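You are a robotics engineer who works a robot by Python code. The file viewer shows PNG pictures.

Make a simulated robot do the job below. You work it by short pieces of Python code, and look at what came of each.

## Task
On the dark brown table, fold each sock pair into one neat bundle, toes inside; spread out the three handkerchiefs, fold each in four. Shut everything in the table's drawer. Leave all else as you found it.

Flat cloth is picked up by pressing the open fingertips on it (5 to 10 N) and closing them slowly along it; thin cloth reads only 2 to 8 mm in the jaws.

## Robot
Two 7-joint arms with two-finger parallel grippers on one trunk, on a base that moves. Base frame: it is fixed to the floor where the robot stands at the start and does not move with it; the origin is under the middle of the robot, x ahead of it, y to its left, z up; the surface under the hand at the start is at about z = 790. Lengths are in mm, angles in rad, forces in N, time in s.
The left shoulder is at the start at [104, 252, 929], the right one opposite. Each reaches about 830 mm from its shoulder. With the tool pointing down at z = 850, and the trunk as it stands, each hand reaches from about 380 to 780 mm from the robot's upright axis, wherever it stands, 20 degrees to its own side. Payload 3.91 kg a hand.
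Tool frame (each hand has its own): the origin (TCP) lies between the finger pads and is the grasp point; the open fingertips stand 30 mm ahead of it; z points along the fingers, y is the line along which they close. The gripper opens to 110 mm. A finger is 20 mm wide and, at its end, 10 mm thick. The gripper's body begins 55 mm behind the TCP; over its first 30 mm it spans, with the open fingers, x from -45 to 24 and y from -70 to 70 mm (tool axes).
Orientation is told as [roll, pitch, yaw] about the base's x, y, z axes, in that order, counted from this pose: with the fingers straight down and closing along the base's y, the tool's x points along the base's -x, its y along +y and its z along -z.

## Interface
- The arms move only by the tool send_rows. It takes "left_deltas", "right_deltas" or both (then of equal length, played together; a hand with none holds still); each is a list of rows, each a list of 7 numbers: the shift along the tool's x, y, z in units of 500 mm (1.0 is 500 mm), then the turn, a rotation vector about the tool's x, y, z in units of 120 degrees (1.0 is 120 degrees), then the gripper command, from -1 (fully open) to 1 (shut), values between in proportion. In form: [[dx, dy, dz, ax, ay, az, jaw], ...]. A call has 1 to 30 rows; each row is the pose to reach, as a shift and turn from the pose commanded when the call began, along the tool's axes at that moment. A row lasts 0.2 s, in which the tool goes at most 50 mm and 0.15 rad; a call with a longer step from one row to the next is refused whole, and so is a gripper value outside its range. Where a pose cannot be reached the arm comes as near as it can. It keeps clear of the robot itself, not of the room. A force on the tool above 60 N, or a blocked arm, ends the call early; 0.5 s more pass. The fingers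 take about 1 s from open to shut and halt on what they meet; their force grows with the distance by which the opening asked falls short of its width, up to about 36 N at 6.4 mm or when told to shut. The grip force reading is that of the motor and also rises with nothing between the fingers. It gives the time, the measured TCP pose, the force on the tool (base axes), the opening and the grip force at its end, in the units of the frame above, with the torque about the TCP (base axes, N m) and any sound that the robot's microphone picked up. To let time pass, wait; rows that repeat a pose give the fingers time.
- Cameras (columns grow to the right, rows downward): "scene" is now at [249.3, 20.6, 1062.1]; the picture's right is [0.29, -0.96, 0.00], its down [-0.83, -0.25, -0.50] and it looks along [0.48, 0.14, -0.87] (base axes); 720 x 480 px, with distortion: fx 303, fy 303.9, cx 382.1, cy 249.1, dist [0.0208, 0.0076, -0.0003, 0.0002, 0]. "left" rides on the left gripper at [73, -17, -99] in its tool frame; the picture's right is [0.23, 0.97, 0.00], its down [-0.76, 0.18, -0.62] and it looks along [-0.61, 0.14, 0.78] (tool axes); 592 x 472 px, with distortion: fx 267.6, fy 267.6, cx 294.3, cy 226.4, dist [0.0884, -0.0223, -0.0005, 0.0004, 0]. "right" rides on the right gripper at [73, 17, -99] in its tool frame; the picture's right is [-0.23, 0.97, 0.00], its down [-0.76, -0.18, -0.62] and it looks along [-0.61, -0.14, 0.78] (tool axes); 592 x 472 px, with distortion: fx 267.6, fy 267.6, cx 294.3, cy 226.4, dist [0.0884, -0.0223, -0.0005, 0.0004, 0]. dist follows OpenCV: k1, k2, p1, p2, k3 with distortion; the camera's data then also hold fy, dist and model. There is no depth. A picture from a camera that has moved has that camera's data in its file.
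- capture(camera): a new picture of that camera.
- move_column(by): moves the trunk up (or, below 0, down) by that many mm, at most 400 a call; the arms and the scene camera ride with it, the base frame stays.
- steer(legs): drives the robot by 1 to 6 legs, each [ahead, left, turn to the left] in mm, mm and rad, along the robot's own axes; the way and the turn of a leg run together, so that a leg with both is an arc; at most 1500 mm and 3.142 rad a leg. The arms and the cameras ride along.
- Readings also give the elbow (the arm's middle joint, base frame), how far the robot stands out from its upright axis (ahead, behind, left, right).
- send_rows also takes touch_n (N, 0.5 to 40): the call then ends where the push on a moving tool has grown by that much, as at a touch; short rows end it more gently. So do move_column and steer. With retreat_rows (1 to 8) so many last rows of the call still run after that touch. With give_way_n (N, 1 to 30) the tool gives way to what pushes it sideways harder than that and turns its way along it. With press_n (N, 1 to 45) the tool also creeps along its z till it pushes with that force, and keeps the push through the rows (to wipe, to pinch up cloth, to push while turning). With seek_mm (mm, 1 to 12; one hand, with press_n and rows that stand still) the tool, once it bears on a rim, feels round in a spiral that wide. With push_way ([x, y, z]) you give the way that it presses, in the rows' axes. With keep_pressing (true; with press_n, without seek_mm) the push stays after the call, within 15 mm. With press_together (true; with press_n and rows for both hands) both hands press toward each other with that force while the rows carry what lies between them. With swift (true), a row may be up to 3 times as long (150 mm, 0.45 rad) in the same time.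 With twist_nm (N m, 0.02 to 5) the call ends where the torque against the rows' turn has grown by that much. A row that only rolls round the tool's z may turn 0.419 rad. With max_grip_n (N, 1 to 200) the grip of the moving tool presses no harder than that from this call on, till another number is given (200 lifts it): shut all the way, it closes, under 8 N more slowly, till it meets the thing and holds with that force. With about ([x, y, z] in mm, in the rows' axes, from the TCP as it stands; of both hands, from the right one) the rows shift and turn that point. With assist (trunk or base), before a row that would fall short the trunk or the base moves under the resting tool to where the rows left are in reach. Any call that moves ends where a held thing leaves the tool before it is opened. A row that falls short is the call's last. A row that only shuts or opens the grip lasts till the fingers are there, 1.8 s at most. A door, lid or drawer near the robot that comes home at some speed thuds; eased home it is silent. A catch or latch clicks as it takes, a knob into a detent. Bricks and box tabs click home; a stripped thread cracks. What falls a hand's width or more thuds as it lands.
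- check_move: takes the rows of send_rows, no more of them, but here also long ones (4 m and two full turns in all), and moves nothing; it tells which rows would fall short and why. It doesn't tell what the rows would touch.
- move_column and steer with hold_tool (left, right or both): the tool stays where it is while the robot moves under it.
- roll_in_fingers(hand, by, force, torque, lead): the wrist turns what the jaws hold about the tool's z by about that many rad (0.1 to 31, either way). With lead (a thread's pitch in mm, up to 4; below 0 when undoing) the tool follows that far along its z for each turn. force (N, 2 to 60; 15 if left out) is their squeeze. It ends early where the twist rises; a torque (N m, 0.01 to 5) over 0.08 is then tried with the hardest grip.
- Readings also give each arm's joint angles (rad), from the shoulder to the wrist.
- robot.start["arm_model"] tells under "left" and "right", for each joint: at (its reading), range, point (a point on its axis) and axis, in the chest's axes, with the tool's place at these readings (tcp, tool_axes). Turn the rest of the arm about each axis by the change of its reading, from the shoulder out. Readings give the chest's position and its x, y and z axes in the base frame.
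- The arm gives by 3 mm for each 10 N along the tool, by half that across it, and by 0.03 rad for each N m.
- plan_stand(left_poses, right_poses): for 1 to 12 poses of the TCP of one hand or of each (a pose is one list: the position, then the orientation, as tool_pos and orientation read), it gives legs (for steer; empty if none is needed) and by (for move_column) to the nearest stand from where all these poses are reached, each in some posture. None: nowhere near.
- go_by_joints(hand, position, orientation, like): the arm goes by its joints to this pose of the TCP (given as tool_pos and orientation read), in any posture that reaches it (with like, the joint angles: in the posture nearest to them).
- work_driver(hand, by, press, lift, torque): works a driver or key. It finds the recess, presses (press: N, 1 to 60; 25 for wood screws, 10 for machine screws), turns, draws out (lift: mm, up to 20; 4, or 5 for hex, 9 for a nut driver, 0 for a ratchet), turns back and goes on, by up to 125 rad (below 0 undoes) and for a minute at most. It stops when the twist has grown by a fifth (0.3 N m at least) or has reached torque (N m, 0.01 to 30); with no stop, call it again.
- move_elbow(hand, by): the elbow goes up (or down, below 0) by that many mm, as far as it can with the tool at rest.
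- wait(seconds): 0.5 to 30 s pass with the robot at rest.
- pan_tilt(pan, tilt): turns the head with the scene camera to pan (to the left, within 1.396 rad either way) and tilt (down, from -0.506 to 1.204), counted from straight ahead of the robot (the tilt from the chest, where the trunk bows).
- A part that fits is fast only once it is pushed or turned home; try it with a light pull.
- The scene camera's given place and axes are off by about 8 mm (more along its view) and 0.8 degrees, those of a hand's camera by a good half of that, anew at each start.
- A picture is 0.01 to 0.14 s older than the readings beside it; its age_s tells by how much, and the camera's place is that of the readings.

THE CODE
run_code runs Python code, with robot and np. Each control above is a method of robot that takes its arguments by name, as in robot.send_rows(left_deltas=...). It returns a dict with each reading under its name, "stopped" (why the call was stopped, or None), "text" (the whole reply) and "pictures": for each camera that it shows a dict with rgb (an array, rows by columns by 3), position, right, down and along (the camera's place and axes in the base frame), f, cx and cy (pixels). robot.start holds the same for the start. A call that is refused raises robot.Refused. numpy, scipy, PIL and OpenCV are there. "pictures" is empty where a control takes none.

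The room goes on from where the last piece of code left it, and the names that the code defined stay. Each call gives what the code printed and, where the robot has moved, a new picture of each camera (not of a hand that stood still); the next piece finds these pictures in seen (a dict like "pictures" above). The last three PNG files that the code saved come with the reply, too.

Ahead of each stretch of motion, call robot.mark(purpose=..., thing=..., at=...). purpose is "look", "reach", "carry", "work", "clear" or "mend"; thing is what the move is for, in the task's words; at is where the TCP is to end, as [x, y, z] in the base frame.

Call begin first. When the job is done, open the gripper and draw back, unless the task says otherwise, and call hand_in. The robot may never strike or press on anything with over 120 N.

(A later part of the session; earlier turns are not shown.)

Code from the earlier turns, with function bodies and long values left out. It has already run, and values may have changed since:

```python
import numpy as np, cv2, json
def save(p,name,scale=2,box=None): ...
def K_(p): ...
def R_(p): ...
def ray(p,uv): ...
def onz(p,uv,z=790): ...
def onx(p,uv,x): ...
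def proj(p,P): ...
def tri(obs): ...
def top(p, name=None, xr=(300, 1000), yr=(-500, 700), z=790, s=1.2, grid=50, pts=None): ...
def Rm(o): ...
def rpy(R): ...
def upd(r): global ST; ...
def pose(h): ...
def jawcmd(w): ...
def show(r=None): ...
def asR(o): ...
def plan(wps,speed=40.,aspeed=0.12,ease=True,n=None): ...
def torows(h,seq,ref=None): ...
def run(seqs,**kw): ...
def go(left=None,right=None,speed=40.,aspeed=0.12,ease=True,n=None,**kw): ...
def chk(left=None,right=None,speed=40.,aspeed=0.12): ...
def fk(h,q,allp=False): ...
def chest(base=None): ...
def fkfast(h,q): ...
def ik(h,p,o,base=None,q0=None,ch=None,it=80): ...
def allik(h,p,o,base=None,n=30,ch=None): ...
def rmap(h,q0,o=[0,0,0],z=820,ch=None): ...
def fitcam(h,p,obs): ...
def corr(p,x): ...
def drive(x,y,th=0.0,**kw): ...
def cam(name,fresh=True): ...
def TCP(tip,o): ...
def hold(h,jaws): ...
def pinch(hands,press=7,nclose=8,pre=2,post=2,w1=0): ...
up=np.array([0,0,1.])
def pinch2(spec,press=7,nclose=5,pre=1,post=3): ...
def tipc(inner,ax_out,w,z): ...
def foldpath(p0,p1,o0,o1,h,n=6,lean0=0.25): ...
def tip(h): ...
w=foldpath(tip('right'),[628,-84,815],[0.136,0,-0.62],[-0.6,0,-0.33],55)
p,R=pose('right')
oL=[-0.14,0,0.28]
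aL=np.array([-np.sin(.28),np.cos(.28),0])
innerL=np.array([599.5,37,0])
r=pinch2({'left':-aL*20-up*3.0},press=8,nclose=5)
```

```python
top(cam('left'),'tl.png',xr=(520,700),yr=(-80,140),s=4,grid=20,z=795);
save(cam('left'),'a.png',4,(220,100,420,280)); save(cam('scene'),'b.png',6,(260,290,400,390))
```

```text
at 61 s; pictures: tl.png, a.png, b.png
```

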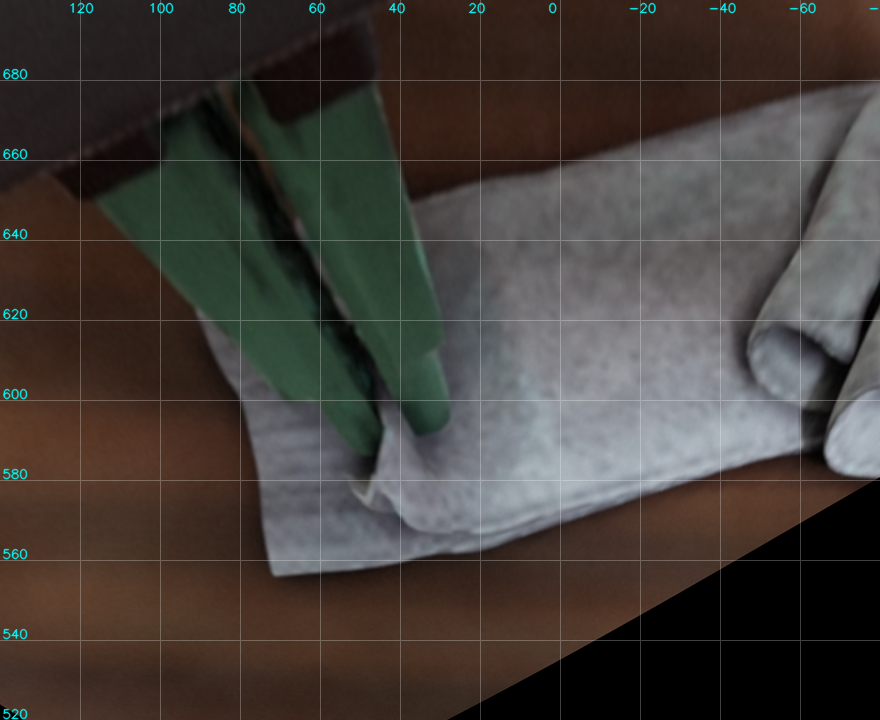

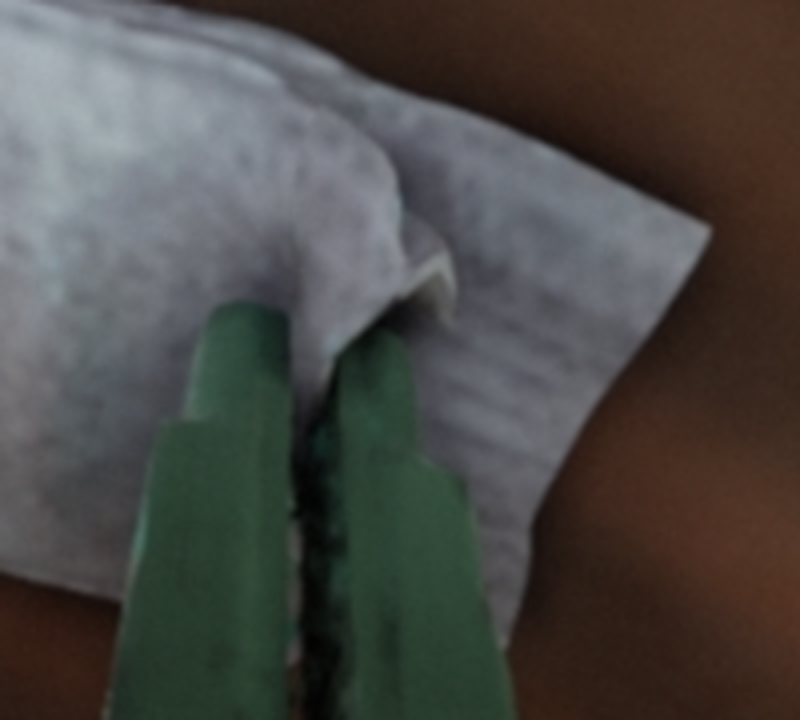

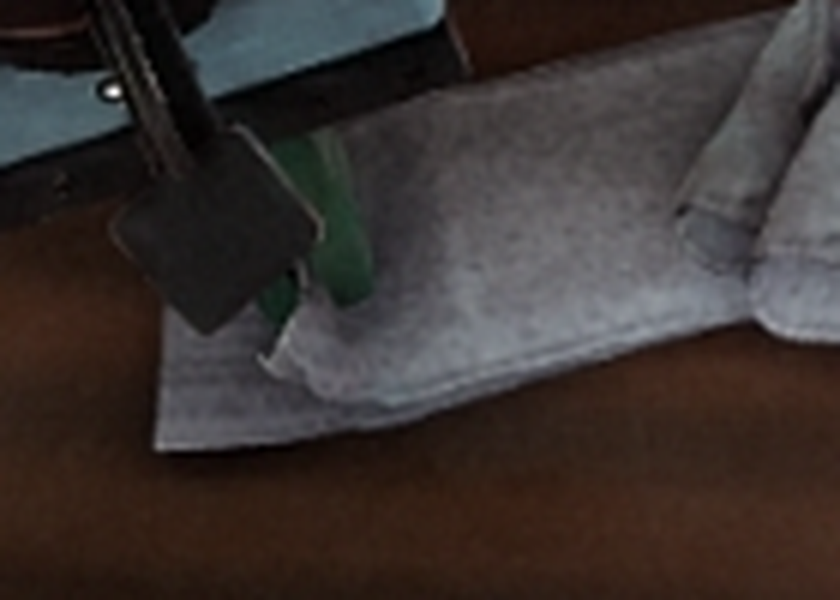

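```python
w=foldpath(tip('left'),[619,-103,823],[-0.14,0,0.28],[0.6,0,-0.15],52)
c=chk(left=w,speed=22)
if 'every row' in c['text']:
    robot.mark(purpose="work", thing="cuffs of the grey sock pair", at=w[-1][0].tolist())
    r=go(left=w,speed=22); show(r)
    top(cam('scene'),'t.png',xr=(480,760),yr=(-280,140),s=3,grid=20,z=800);
```

```text
11 rows: left hand would fall short: row 10, 11 (row 10: the arm would meet the robot's body; short by 9.0 mm and 0.035 rad; no clear posture reaches the last pose from here; it does with the base -71.0 mm ahead and -71.0 to the left; it does with the tool turned by [-0.262, 0.035, 0.0] rad about the base axes; with assist the robot looks for a place from which the rows are in reach)
at 61 s; pictures: scene
```

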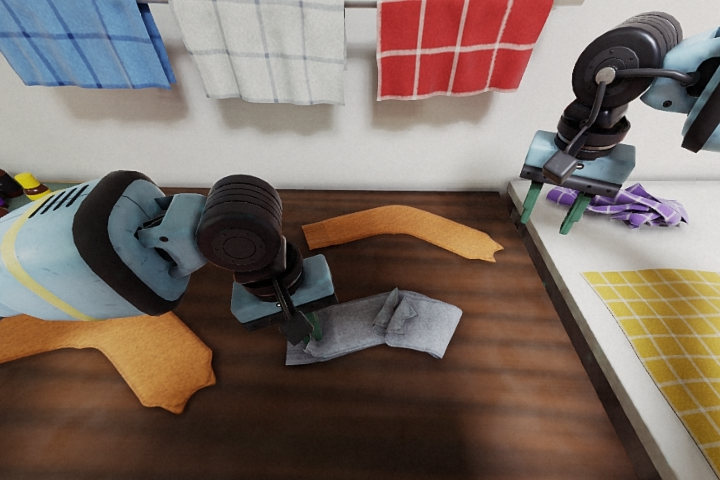

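```python
for rl in (0.48,0.4,0.32):
    w=foldpath(tip('left'),[619,-103,823],[-0.14,0,0.28],[rl,0,-0.1],52)
    c=chk(left=w,speed=22)
    if 'every row' in c['text']:
        robot.mark(purpose="work", thing="cuffs of the grey sock pair", at=w[-1][0].tolist())
        r=go(left=w,speed=22); show(r)
        top(cam('scene'),'t.png',xr=(480,760),yr=(-280,140),s=3,grid=20,z=800); break
```

```text
11 rows: every row is in reach
t 63.4 stopped: None base [128.4, -60.1, 0.002] chest [193.4, -60.1, 1036.5]
  left [618.0, -117.3, 846.3] [0.477, 0.0, -0.099] F [-0.7, 0.0, 0.3] w 4.2 g 36.4 elb [527.1, 90.0, 1059.0] q [2.297, -0.22, -1.768, 1.201, 1.637, -1.866, 1.285]
  right [730.2, -310.6, 929.2] [0.005, -0.1, -0.497] F [0.2, 0.4, 0.0] w 45.6 g 0.1 elb [472.2, -495.1, 1121.9] q [2.559, 0.663, -1.888, 1.485, -1.356, 1.492, -1.873]
  > left joints allow a turn about the tool's z of: [4.189, -0.349]
at 63 s; pictures: scene, left, t.png
```

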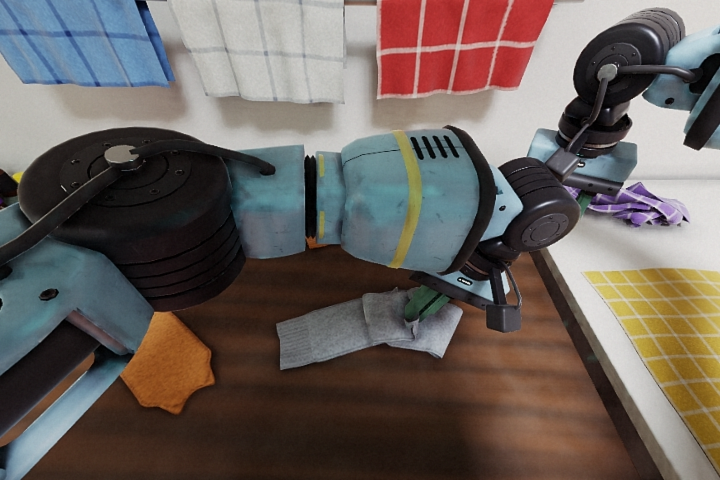

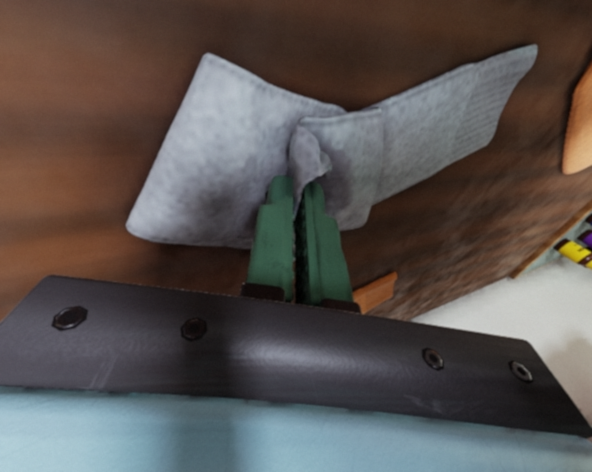

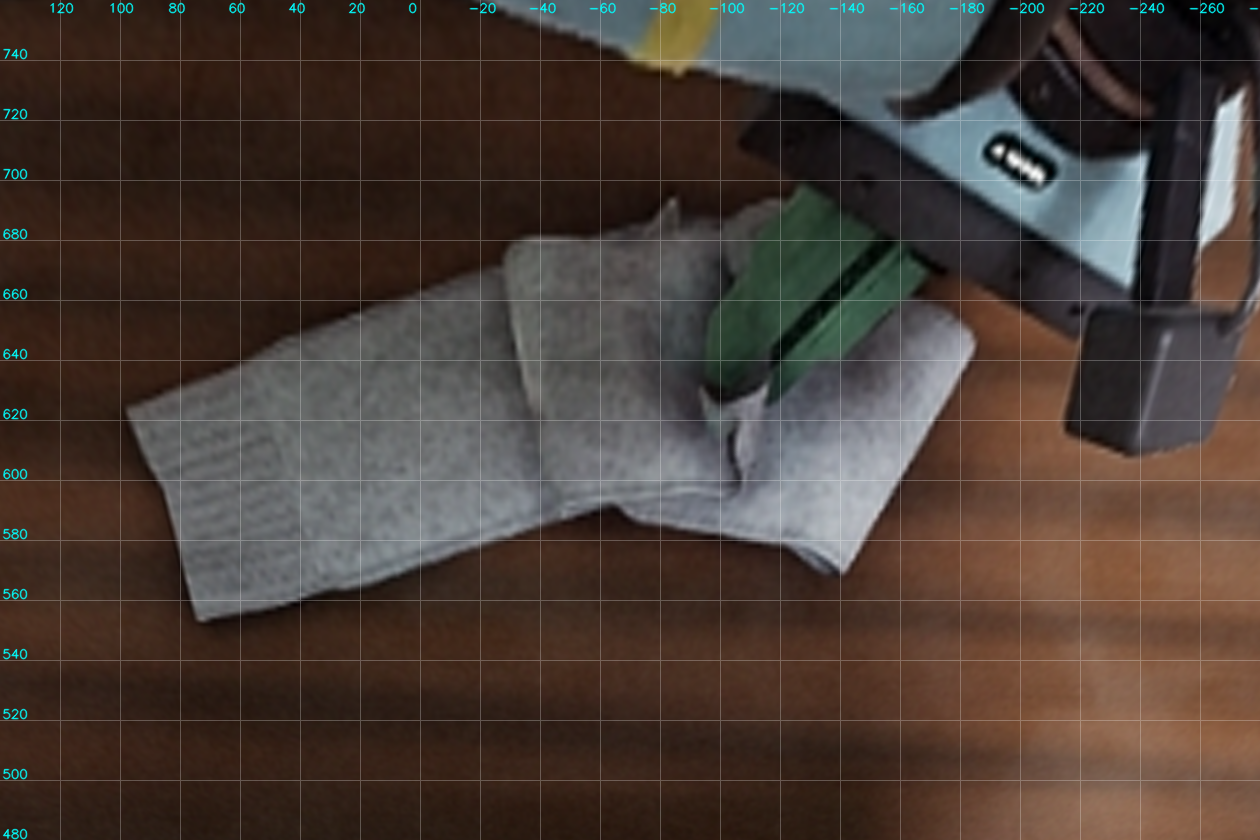

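```python
o=[0.38,0,-0.12]
wp=[(TCP([615,-118,817],o),o,0)]
c=chk(left=wp)
if 'every row' in c['text']:
    robot.mark(purpose="work", thing="cuffs of the grey sock pair", at=wp[0][0].tolist())
    R=Rm(o); p=wp[0][0]
    p0,R0_=pose('left')
    seq=[((p+p0)/2,Rm([0.43,0,-0.11]),0),(p,R,0),(p,R,0),(p+up*1,R,12),(p+up*3,R,24),(p+up*4,R,26),(p+up*8-R[:,2]*8,R,26),(p+up*16-R[:,2]*18,R,26),(p+up*32-R[:,2]*22,R,26)]
    r=run({'left':seq})
    oL=[-0.03,0,0.3]; aL=np.array([-np.sin(.3),np.cos(.3),0])
    endL=np.array([582,85,0.]); innerL=endL-aL*46
    robot.mark(purpose="reach", thing="lower cuff of the grey sock pair", at=TCP(tipc(innerL,aL,40,825),oL).tolist())
    r=go(left=[([605,-20,890],[0.15,0,0.12],40),(TCP(tipc(innerL,aL,40,825),oL),oL,40)],speed=38); show(r)
    top(cam('left'),'tl.png',xr=(520,700),yr=(-80,140),s=4,grid=20,z=795);
    top(cam('scene'),'t.png',xr=(480,760),yr=(-280,140),s=3,grid=20,z=805)
```

```text
1 rows: every row is in reach
t 68.2 stopped: None base [128.3, -60.1, 0.002] chest [193.0, -59.8, 1038.7]
  left [590.3, 61.9, 855.4] [-0.029, -0.004, 0.297] F [0.3, 0.2, 0.1] w 39.7 g 0.1 elb [496.0, 361.9, 1052.9] q [2.265, 0.625, -1.63, 1.993, 1.635, -1.508, 1.663]
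  right [730.2, -310.9, 929.2] [0.005, -0.1, -0.499] F [-0.1, 0.2, 0.3] w 45.6 g 0.0 elb [472.1, -494.7, 1124.0] q [2.553, 0.663, -1.89, 1.485, -1.358, 1.489, -1.873]
  > left joints allow a turn about the tool's z of: [4.538, -1.396]
at 68 s; pictures: scene, left, tl.png, t.png
```

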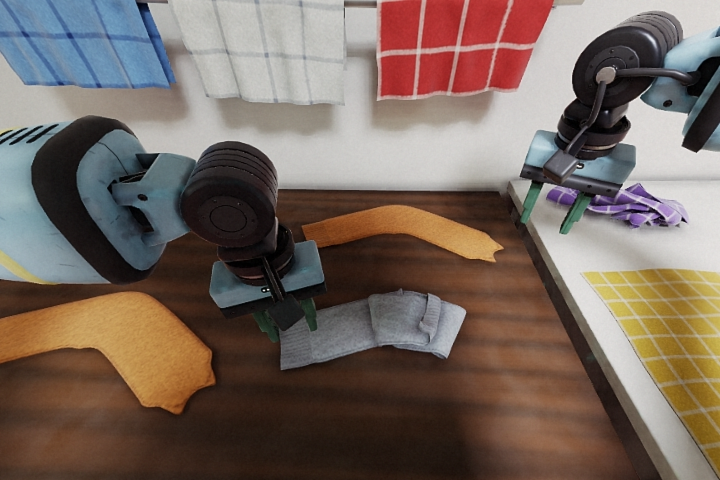

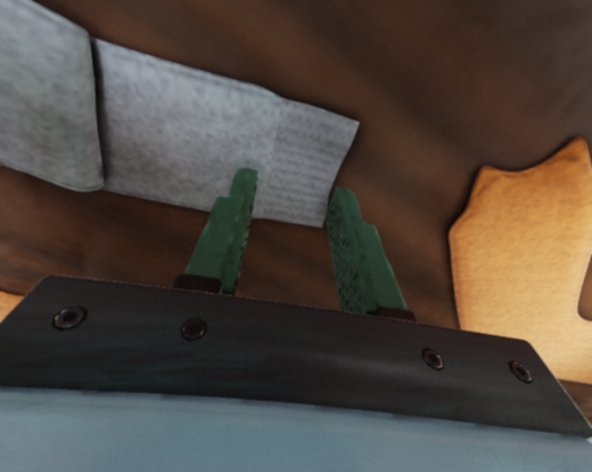

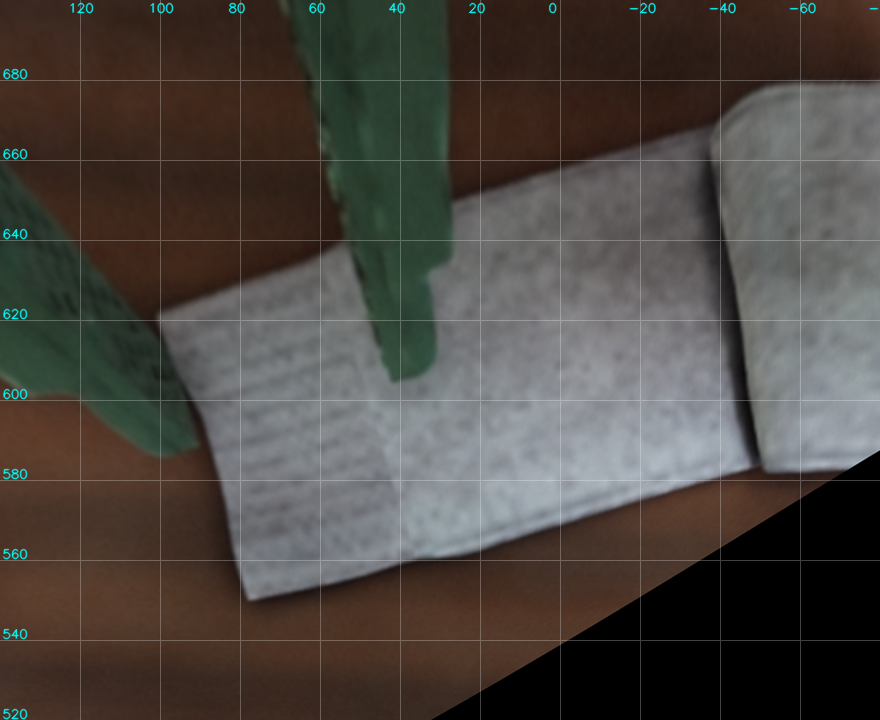

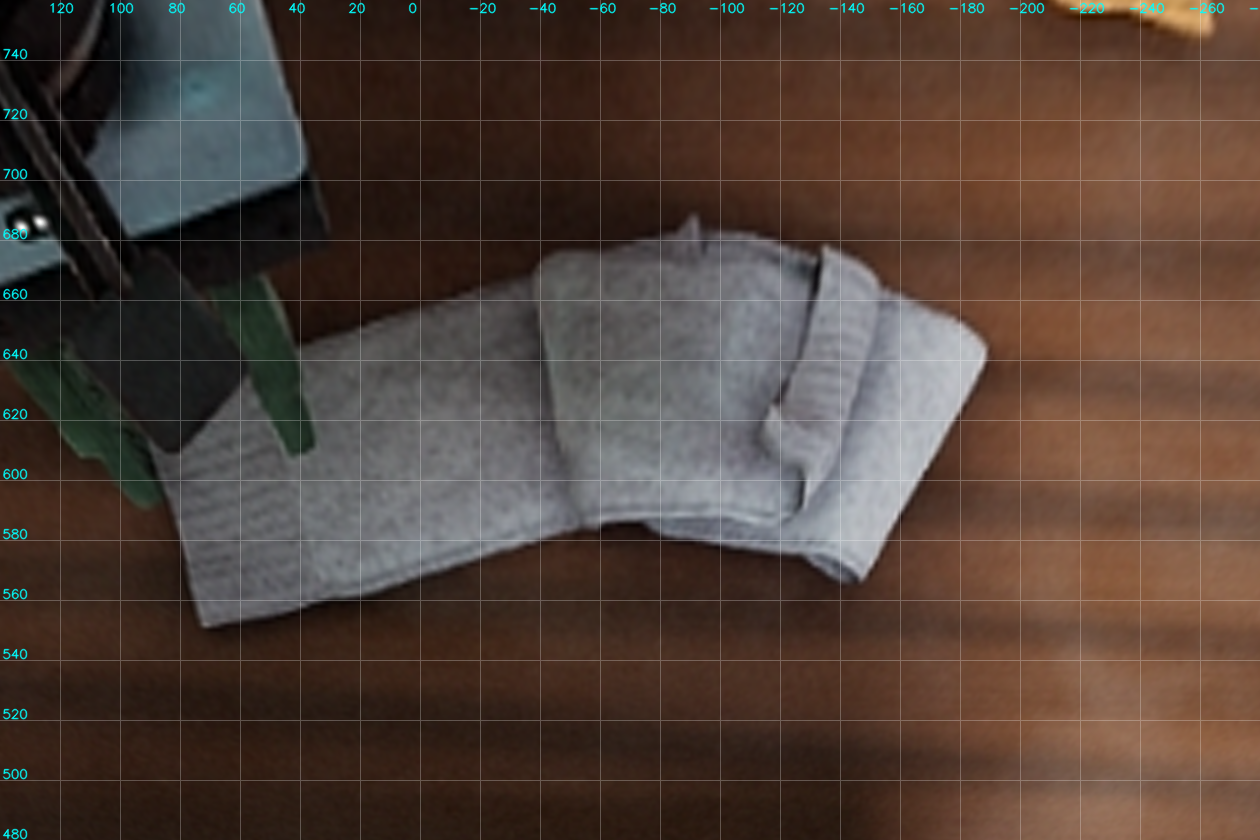

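```python
oL=[0,0,0.29]; aL=np.array([-np.sin(.29),np.cos(.29),0])
endL=np.array([585,87,0.]); innerL=endL-aL*41
robot.mark(purpose="reach", thing="lower cuff of the grey sock pair", at=TCP(tipc(innerL,aL,35,800),oL).tolist())
r=go(left=[(TCP(tipc(innerL,aL,35,800),oL),oL,35)],n=3); show(r)
robot.mark(purpose="work", thing="lower cuff of the grey sock pair", at=[596,50,823])
r=pinch2({'left':-aL*14},press=8,nclose=5); show(r)
save(cam('left'),'a.png',4,(220,100,420,280))
```

```text
t 69.2 stopped: None base [128.4, -60.1, 0.002] chest [193.1, -60.0, 1038.7]
  left [591.6, 63.7, 830.2] [0.005, -0.004, 0.286] F [-0.1, 0.0, 0.1] w 36.8 g 0.1 elb [499.9, 357.0, 1041.0] q [2.227, 0.607, -1.662, 1.977, 1.59, -1.503, 1.655]
  right [730.3, -310.9, 929.0] [0.005, -0.1, -0.499] F [0.0, -0.1, 0.2] w 45.6 g 0.0 elb [472.1, -494.7, 1124.0] q [2.553, 0.663, -1.89, 1.485, -1.358, 1.489, -1.873]
  > left joints allow a turn about the tool's z of: [4.538, -1.222]
t 71.2 stopped: None base [128.3, -60.1, 0.002] chest [192.1, -60.1, 1038.7]
  left [596.0, 50.2, 822.9] [0.005, 0.0, 0.288] F [-1.0, 1.2, 9.0] w 0.0 g 27.9 elb [507.0, 343.9, 1036.0] q [2.206, 0.562, -1.662, 1.937, 1.578, -1.497, 1.662]
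  right [729.8, -311.0, 929.4] [0.005, -0.1, -0.499] F [-0.1, 0.2, 0.3] w 45.6 g 0.1 elb [472.1, -494.7, 1124.0] q [2.553, 0.663, -1.89, 1.485, -1.358, 1.489, -1.873]
  > left joints allow a turn about the tool's z of: [4.538, -1.222]
at 71 s; pictures: scene, left, a.png
```

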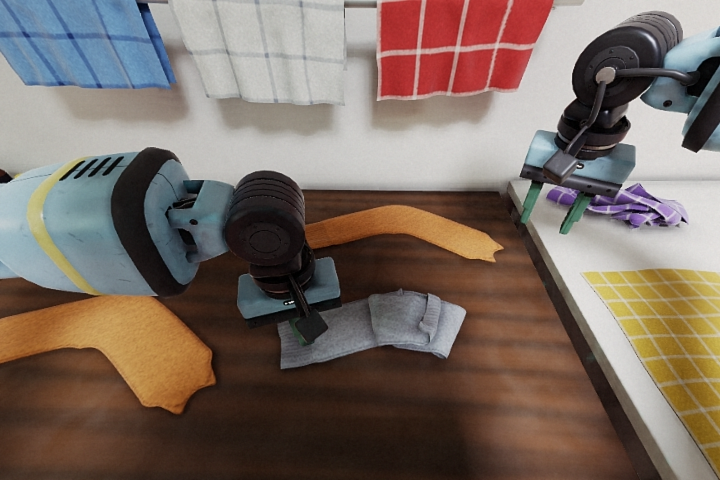

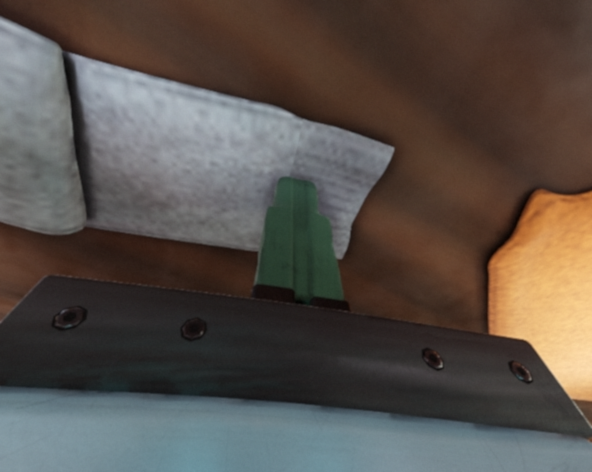

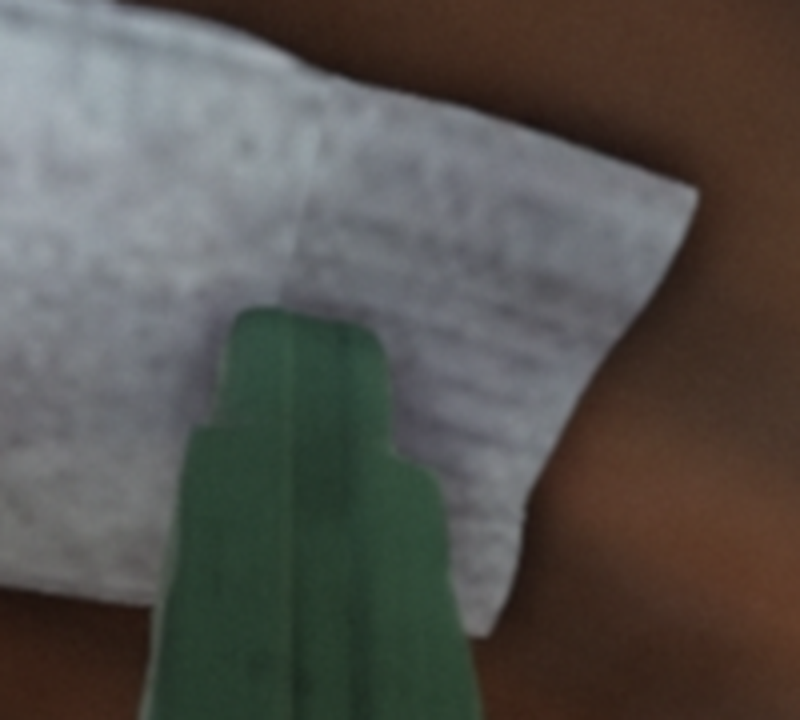

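```python
robot.mark(purpose="mend", thing="lower cuff of the grey sock pair", at=[593,59,823])
innerL=endL-aL*53
r=go(left=[(TCP(tipc(endL-aL*41,aL,8,806),oL),oL,4),(TCP(tipc(innerL,aL,48,807),oL),oL,48),(TCP(tipc(innerL,aL,48,800),oL),oL,48)],n=6); show(r)
top(cam('left'),'tl.png',xr=(520,700),yr=(-80,140),s=4,grid=20,z=795);
r=pinch(['left'],press=6.5,nclose=6,pre=1,post=1); show(r)
save(cam('left'),'a.png',4,(220,100,420,280))
```

```text
t 72.7 stopped: None base [128.4, -60.1, 0.002] chest [192.9, -60.0, 1038.7]
  left [592.7, 59.7, 825.7] [-0.004, 0.004, 0.288] F [0.1, 0.0, 0.4] w 48.1 g 0.1 elb [502.0, 354.8, 1036.0] q [2.206, 0.599, -1.651, 1.967, 1.58, -1.499, 1.655]
  right [730.3, -310.9, 929.0] [0.005, -0.1, -0.499] F [0.2, 0.0, 0.3] w 45.6 g 0.1 elb [472.1, -494.7, 1124.0] q [2.553, 0.663, -1.89, 1.485, -1.358, 1.489, -1.873]
  > left joints allow a turn about the tool's z of: [4.538, -1.222]
t 80.3 stopped: None base [128.4, -60.1, 0.002] chest [192.6, -60.1, 1038.8]
  left [593.4, 59.3, 823.1] [0.0, 0.0, 0.29] F [-0.1, -0.1, 6.4] w 3.1 g 35.4 elb [502.1, 353.1, 1034.1] q [2.199, 0.595, -1.651, 1.962, 1.571, -1.503, 1.655]
  right [729.9, -311.0, 929.1] [0.005, -0.1, -0.499] F [0.0, 0.0, 0.1] w 45.6 g 0.0 elb [472.1, -494.7, 1124.0] q [2.553, 0.663, -1.89, 1.485, -1.358, 1.489, -1.873]
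  > left joints allow a turn about the tool's z of: [4.538, -1.222]
at 80 s; pictures: scene, left, tl.png, a.png
```

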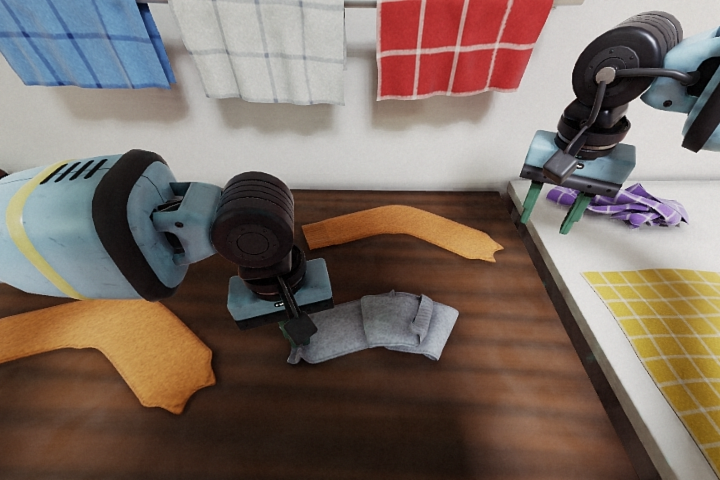

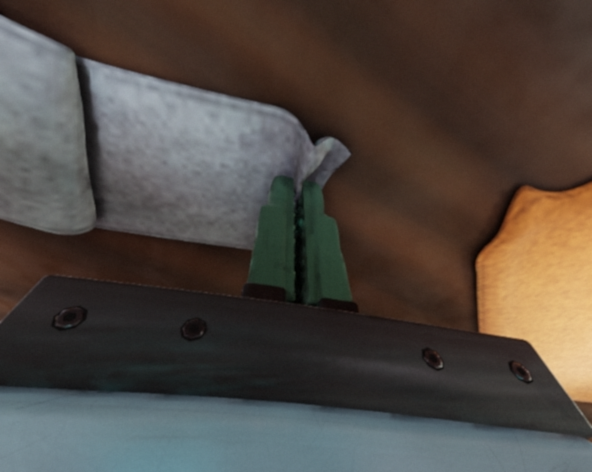

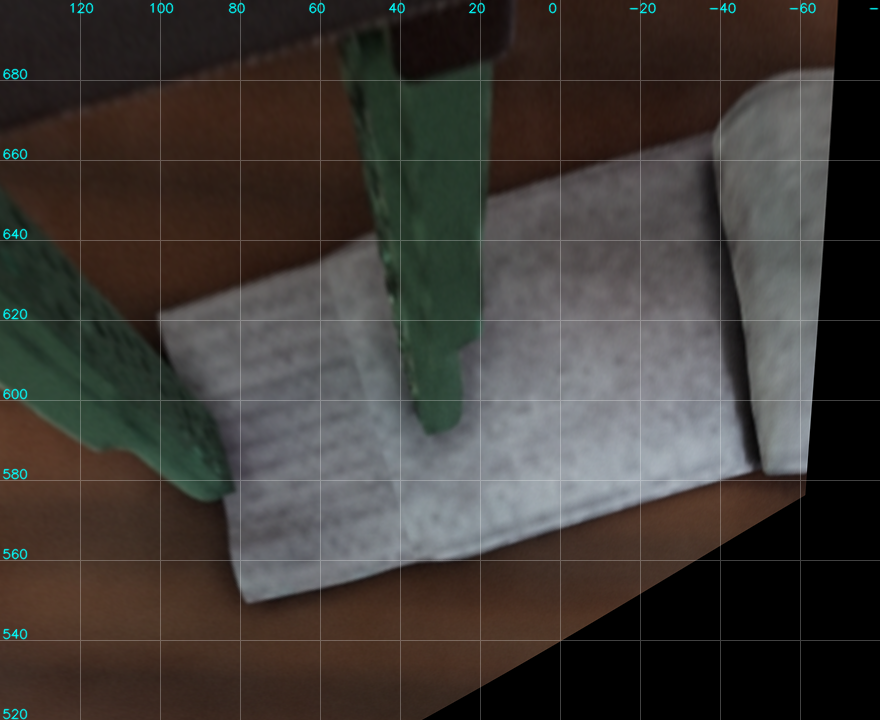

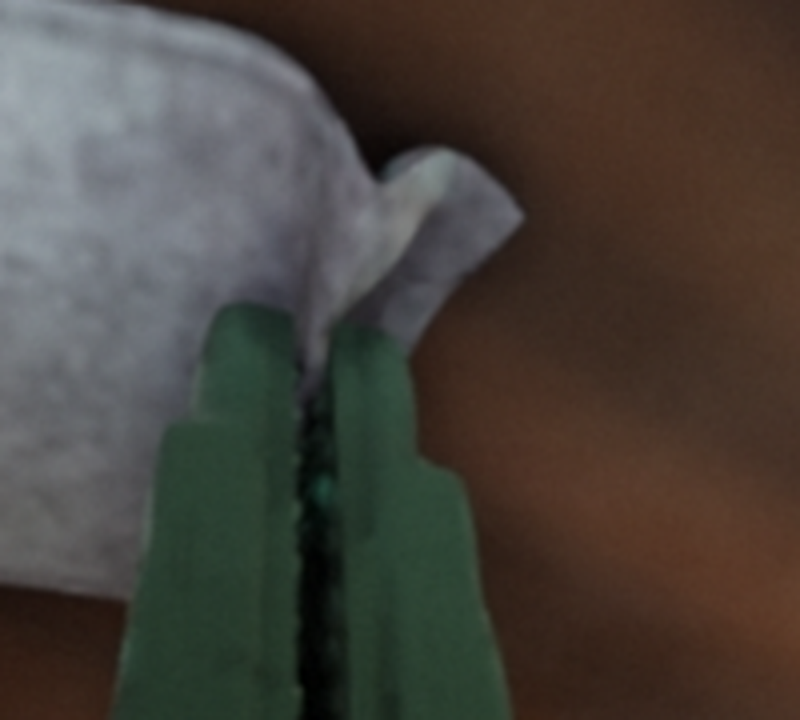

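```python
for rl in (0.5,0.42,0.32):
    w=foldpath(tip('left'),[622,-101,823],[0,0,0.29],[rl,0,-0.08],58)
    c=chk(left=w,speed=24)
    if 'every row' in c['text']:
        robot.mark(purpose="work", thing="lower cuff of the grey sock pair", at=w[-1][0].tolist())
        r=go(left=w,speed=24); show(r)
        top(cam('scene'),'t.png',xr=(520,740),yr=(-240,40),s=4,grid=20,z=812); break
```

```text
11 rows: every row is in reach
t 83.5 stopped: None base [128.4, -60.1, 0.002] chest [193.0, -59.9, 1038.2]
  left [620.1, -114.4, 847.5] [0.496, -0.002, -0.082] F [-0.2, 0.4, 0.5] w 3.1 g 35.8 elb [527.0, 89.0, 1054.0] q [2.271, -0.222, -1.749, 1.182, 1.606, -1.902, 1.29]
  right [730.2, -310.7, 929.0] [0.005, -0.1, -0.497] F [0.2, 0.2, 0.1] w 45.6 g 0.1 elb [472.1, -495.0, 1123.0] q [2.553, 0.663, -1.89, 1.485, -1.358, 1.491, -1.873]
  > left joints allow a turn about the tool's z of: [4.189, -0.349]
at 83 s; pictures: scene, left, t.png
```

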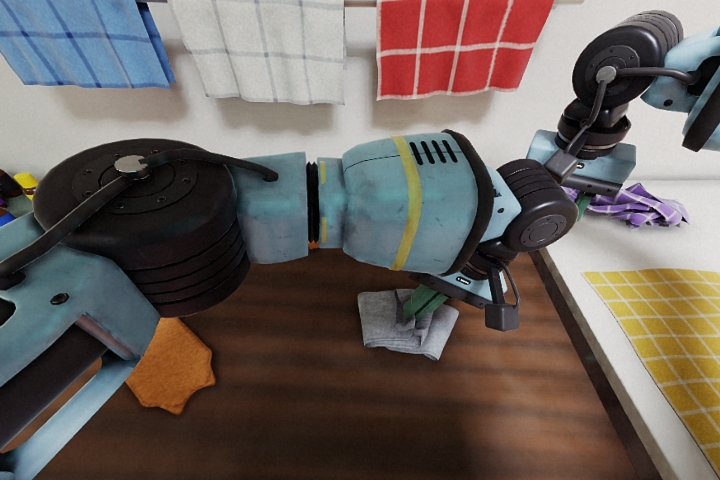

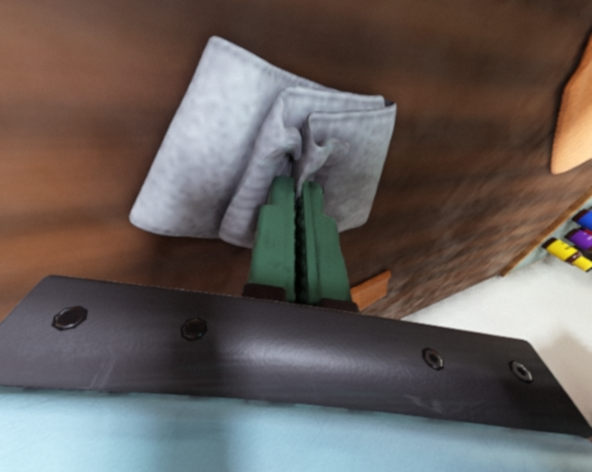

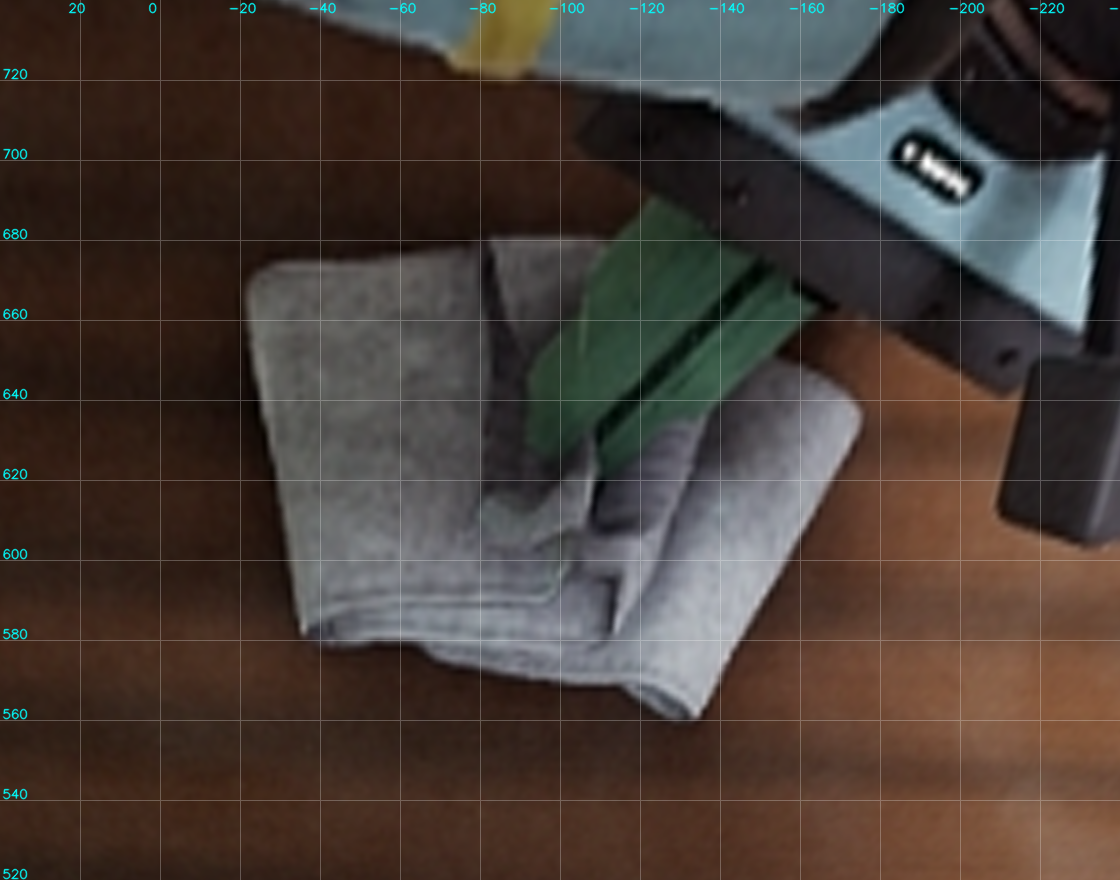

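```python
robot.mark(purpose="clear", thing="grey sock bundle", at=[790,60,900])
o=[0.45,0,-0.09]; R=Rm(o); p=TCP([621,-107,821],o)
seq=[(p,R,0),(p+up*1,R,12),(p+up*3+[0,-2,0],R,24),(p+up*4+[0,-4,0],R,26),(p+up*8-R[:,2]*8+[0,-4,0],R,26),(p+up*18-R[:,2]*16+[0,-2,0],R,26),(p+up*36-R[:,2]*18,R,26)]
r=run({'left':seq})
oL=[0,-0.2,0.39]; oR=[0,-0.12,-0.56]
robot.mark(purpose="reach", thing="far orange sock", at=TCP([835,68,845],oL).tolist())
wl=[([660,-60,905],[0.25,-0.05,0.08],36),(TCP([830,68,845],oL),oL,48)]
wr=[([745,-295,915],[0,-0.1,-0.52],46),(TCP([790,-258,845],oR),oR,48)]
c=chk(left=wl,right=wr)
if 'every row' in c['text']:
    r=go(left=wl,right=wr); show(r)
    top(cam('left'),'tl.png',xr=(770,930),yr=(-20,160),s=4,grid=20,z=794);
    top(cam('right'),'tr.png',xr=(730,890),yr=(-330,-150),s=4,grid=20,z=794);
    top(cam('scene'),'t.png',xr=(520,740),yr=(-240,40),s=4,grid=20,z=812)
```

```text
9 rows: every row is in reach
t 88.0 stopped: None base [128.3, -60.1, 0.002] chest [193.1, -60.1, 1038.4]
  left [824.8, 65.2, 875.3] [0.002, -0.204, 0.387] F [-0.1, 0.1, 0.1] w 47.7 g 0.1 elb [540.0, 233.0, 1058.0] q [2.271, 0.213, -1.665, 0.946, 1.508, -1.482, 1.124]
  right [786.6, -256.2, 875.3] [0.0, -0.118, -0.556] F [0.0, -0.3, 0.0] w 48.5 g 0.0 elb [516.9, -423.0, 1093.1] q [2.41, 0.422, -1.899, 1.192, -1.395, 1.414, -1.854]
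  > left joints allow a turn about the tool's z of: [4.014, -1.92]
  > right joints allow a turn about the tool's z of: [5.061, -1.047]
at 88 s; pictures: scene, right, left, tl.png, tr.png, t.png
```

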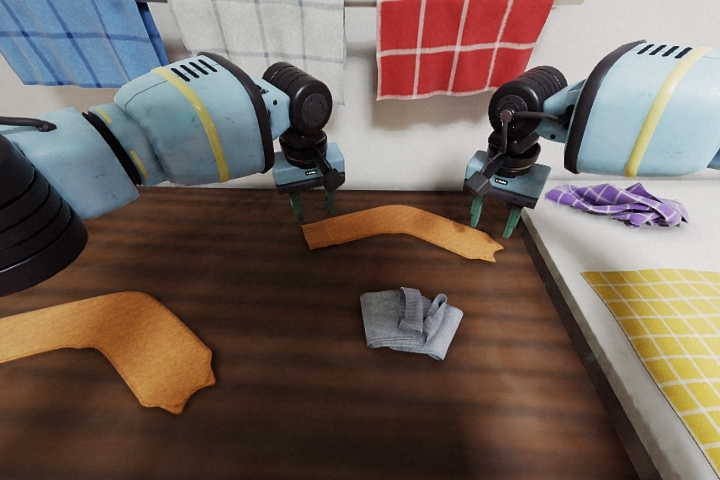

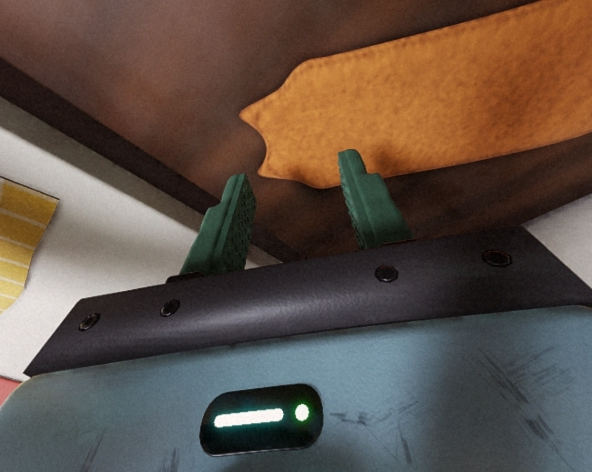

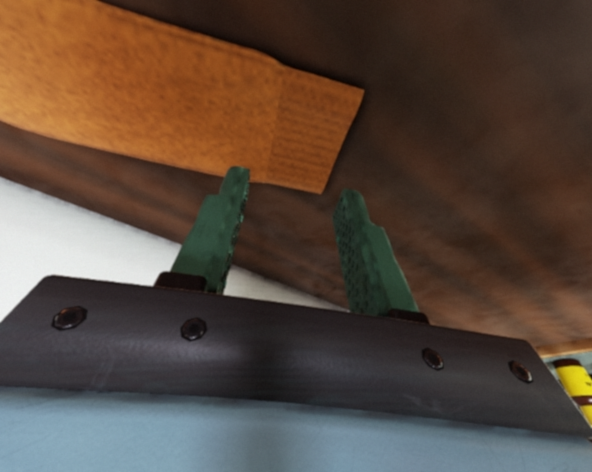

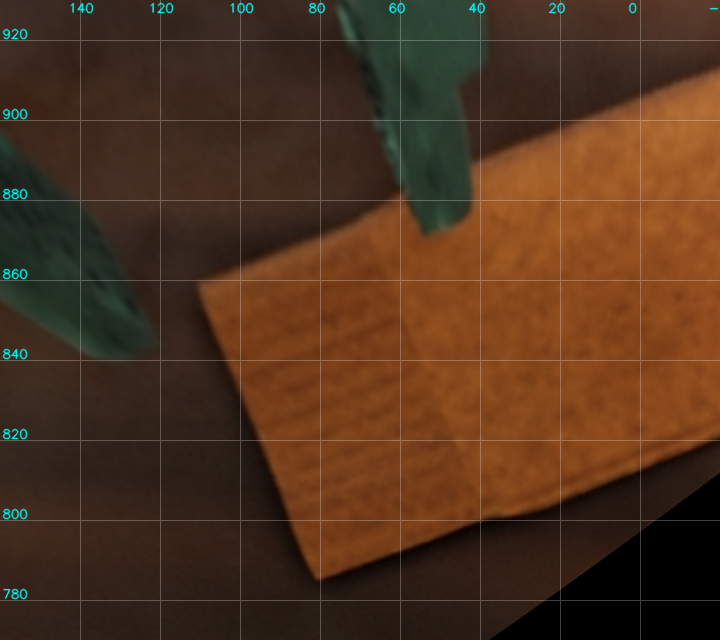

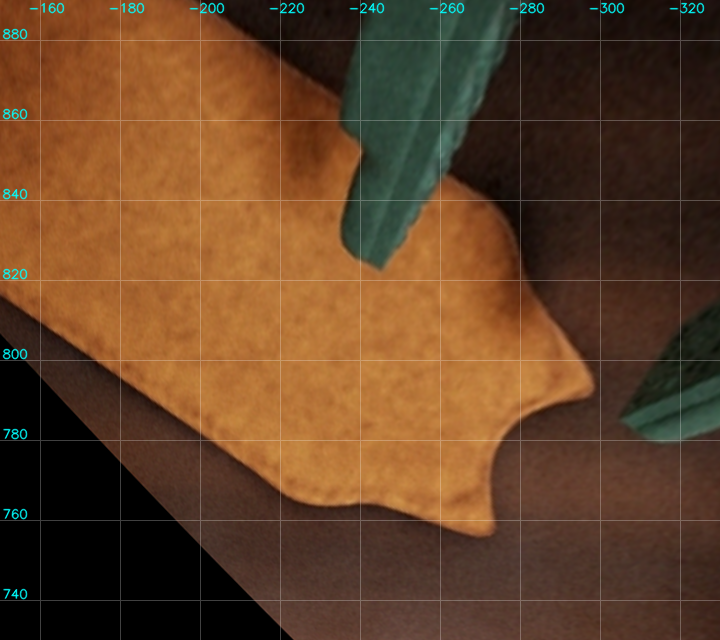

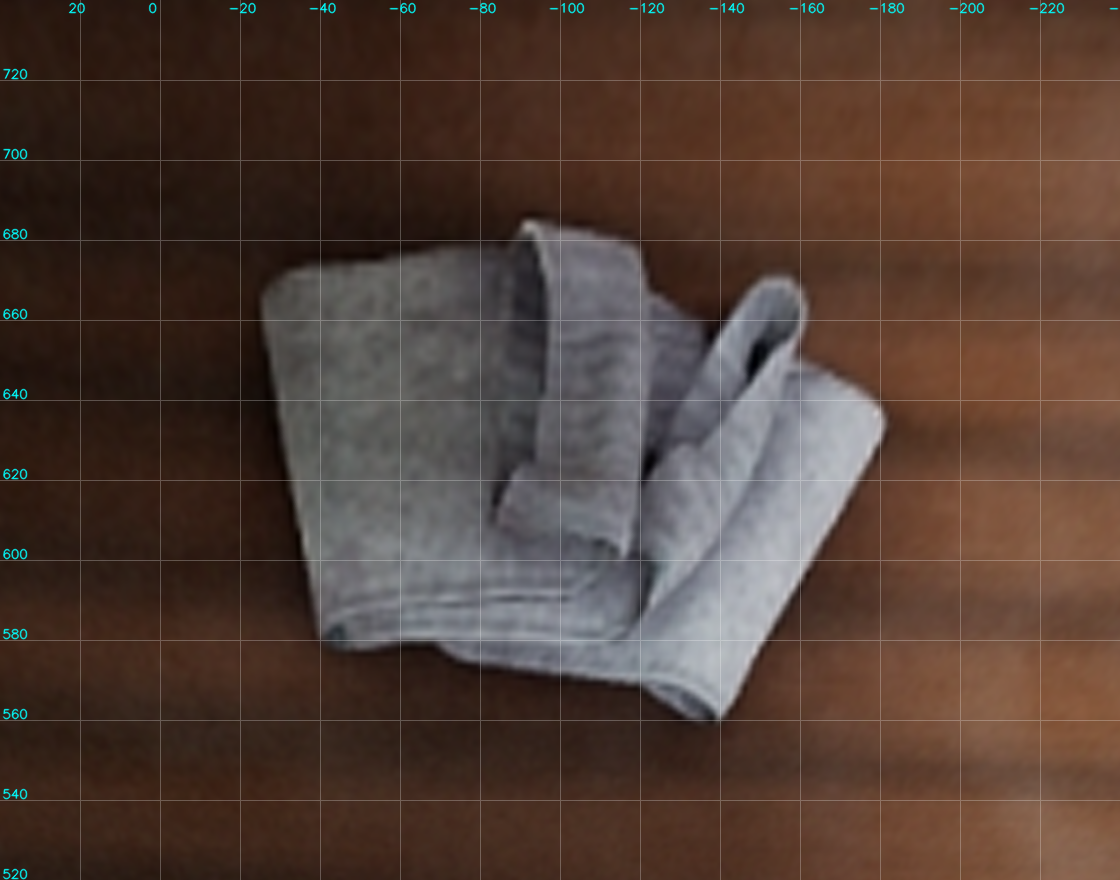

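```python
oL=[0,-0.16,0.385]; oR=[0,-0.16,-0.57]
gL=np.array([833.3,67.7,801.]); gR=np.array([799.3,-249,801.])
robot.mark(purpose="reach", thing="far orange sock", at=TCP(gL,oL).tolist())
c=chk(left=[(TCP(gL,oL),oL,48)],right=[(TCP(gR,oR),oR,48)])
r=go(left=[(TCP(gL,oL),oL,48)],right=[(TCP(gR,oR),oR,48)],speed=25); show(r)
robot.mark(purpose="work", thing="far orange sock", at=TCP(gL-[0,0,7],oL).tolist())
r=pinch(['left','right'],press=6.5,nclose=6,pre=1,post=1); show(r)
```

```text
2 rows: every row is in reach
t 89.1 stopped: None base [128.4, -60.1, 0.002] chest [193.1, -60.0, 1038.4]
  left [828.3, 65.9, 830.8] [-0.007, -0.159, 0.388] F [0.1, 0.0, 0.1] w 47.7 g 0.1 elb [542.1, 225.9, 1031.0] q [2.189, 0.192, -1.653, 0.874, 1.499, -1.44, 1.08]
  right [795.2, -246.2, 830.7] [0.0, -0.161, -0.571] F [-0.1, -0.1, 0.2] w 48.5 g 0.0 elb [526.0, -411.1, 1071.0] q [2.34, 0.382, -1.925, 1.171, -1.466, 1.332, -1.803]
  > left joints allow a turn about the tool's z of: [4.014, -1.92]
  > right joints allow a turn about the tool's z of: [4.887, -1.047]
t 92.5 stopped: None base [128.3, -60.1, 0.002] chest [192.2, -60.0, 1038.4]
  left [828.1, 65.8, 825.2] [-0.009, -0.16, 0.389] F [-1.0, 0.3, 4.9] w 3.1 g 36.5 elb [541.9, 224.1, 1027.0] q [2.176, 0.188, -1.651, 0.866, 1.491, -1.433, 1.079]
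  right [795.3, -245.9, 826.6] [0.005, -0.164, -0.572] F [0.6, 0.6, 7.0] w 3.4 g 29.5 elb [526.0, -411.0, 1067.9] q [2.332, 0.384, -1.923, 1.173, -1.475, 1.321, -1.799]
  > left joints allow a turn about the tool's z of: [4.014, -1.92]
  > right joints allow a turn about the tool's z of: [4.887, -1.047]
at 93 s; pictures: scene, right, left
```

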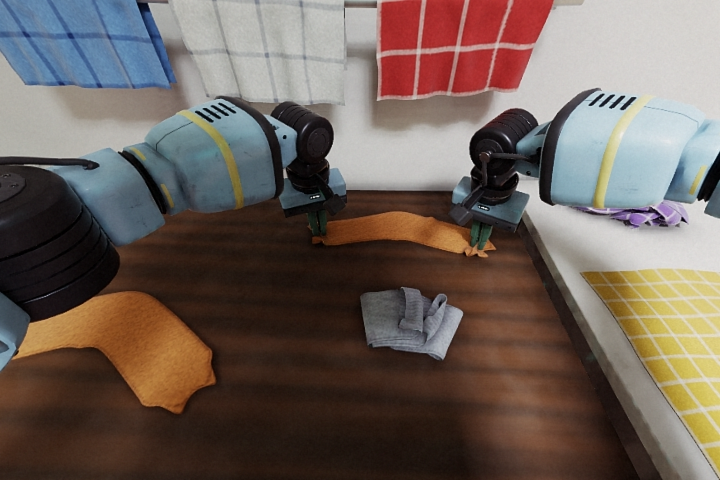

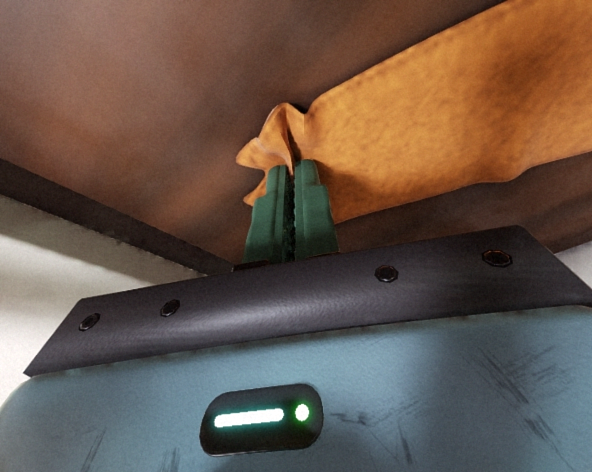

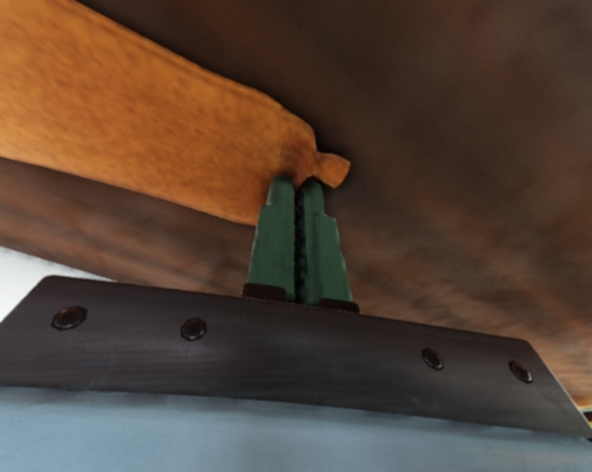

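```python
robot.mark(purpose="carry", thing="far orange sock", at=[645,503,995])
oL2=[0,-0.08,0.29]; oR2=[0,-0.08,-0.64]
r=go(left=[([815,56,885],oL,0),([672,58,1000],oL2,0)],right=[([788,-232,885],oR,0),([627,-221,1000],oR2,0)],speed=34); show(r)
if min(r['left_gripper_width'],r['right_gripper_width'])>1.5:
    r=drive(105,385); show(r)
    top(cam('scene'),'t.png',xr=(440,760),yr=(120,620),s=2.5,grid=20,z=794)
```

```text
t 95.0 stopped: None base [128.4, -60.1, 0.002] chest [193.3, -60.0, 1037.7]
  left [672.6, 58.2, 997.7] [0.007, -0.082, 0.291] F [0.2, 0.1, 0.2] w 3.1 g 36.0 elb [507.9, 313.1, 1117.0] q [2.457, 0.461, -1.491, 1.567, 1.749, -1.772, 1.419]
  right [628.5, -220.3, 997.8] [-0.01, -0.082, -0.642] F [0.3, 0.0, 0.0] w 3.1 g 29.0 elb [463.0, -476.0, 1170.0] q [2.707, 0.6, -1.782, 1.78, -1.201, 1.609, -1.367]
  > left joints allow a turn about the tool's z of: [4.363, -1.571]
  > right joints allow a turn about the tool's z of: [4.363, -1.571]
t 99.8 stopped: None base [105.7, 391.1, -0.006] chest [173.2, 387.1, 1037.9]
  left [653.7, 502.1, 997.3] [0.007, -0.082, 0.284] F [-0.1, 0.0, -0.1] w 3.1 g 35.5 elb [490.0, 758.0, 1116.9] q [2.456, 0.461, -1.491, 1.566, 1.747, -1.77, 1.419]
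  right [606.8, 224.2, 997.2] [-0.009, -0.082, -0.65] F [-0.1, 0.1, 0.1] w 3.1 g 29.7 elb [440.1, -31.0, 1170.0] q [2.705, 0.602, -1.782, 1.782, -1.201, 1.609, -1.365]
at 100 s; pictures: scene, right, left, t.png
```

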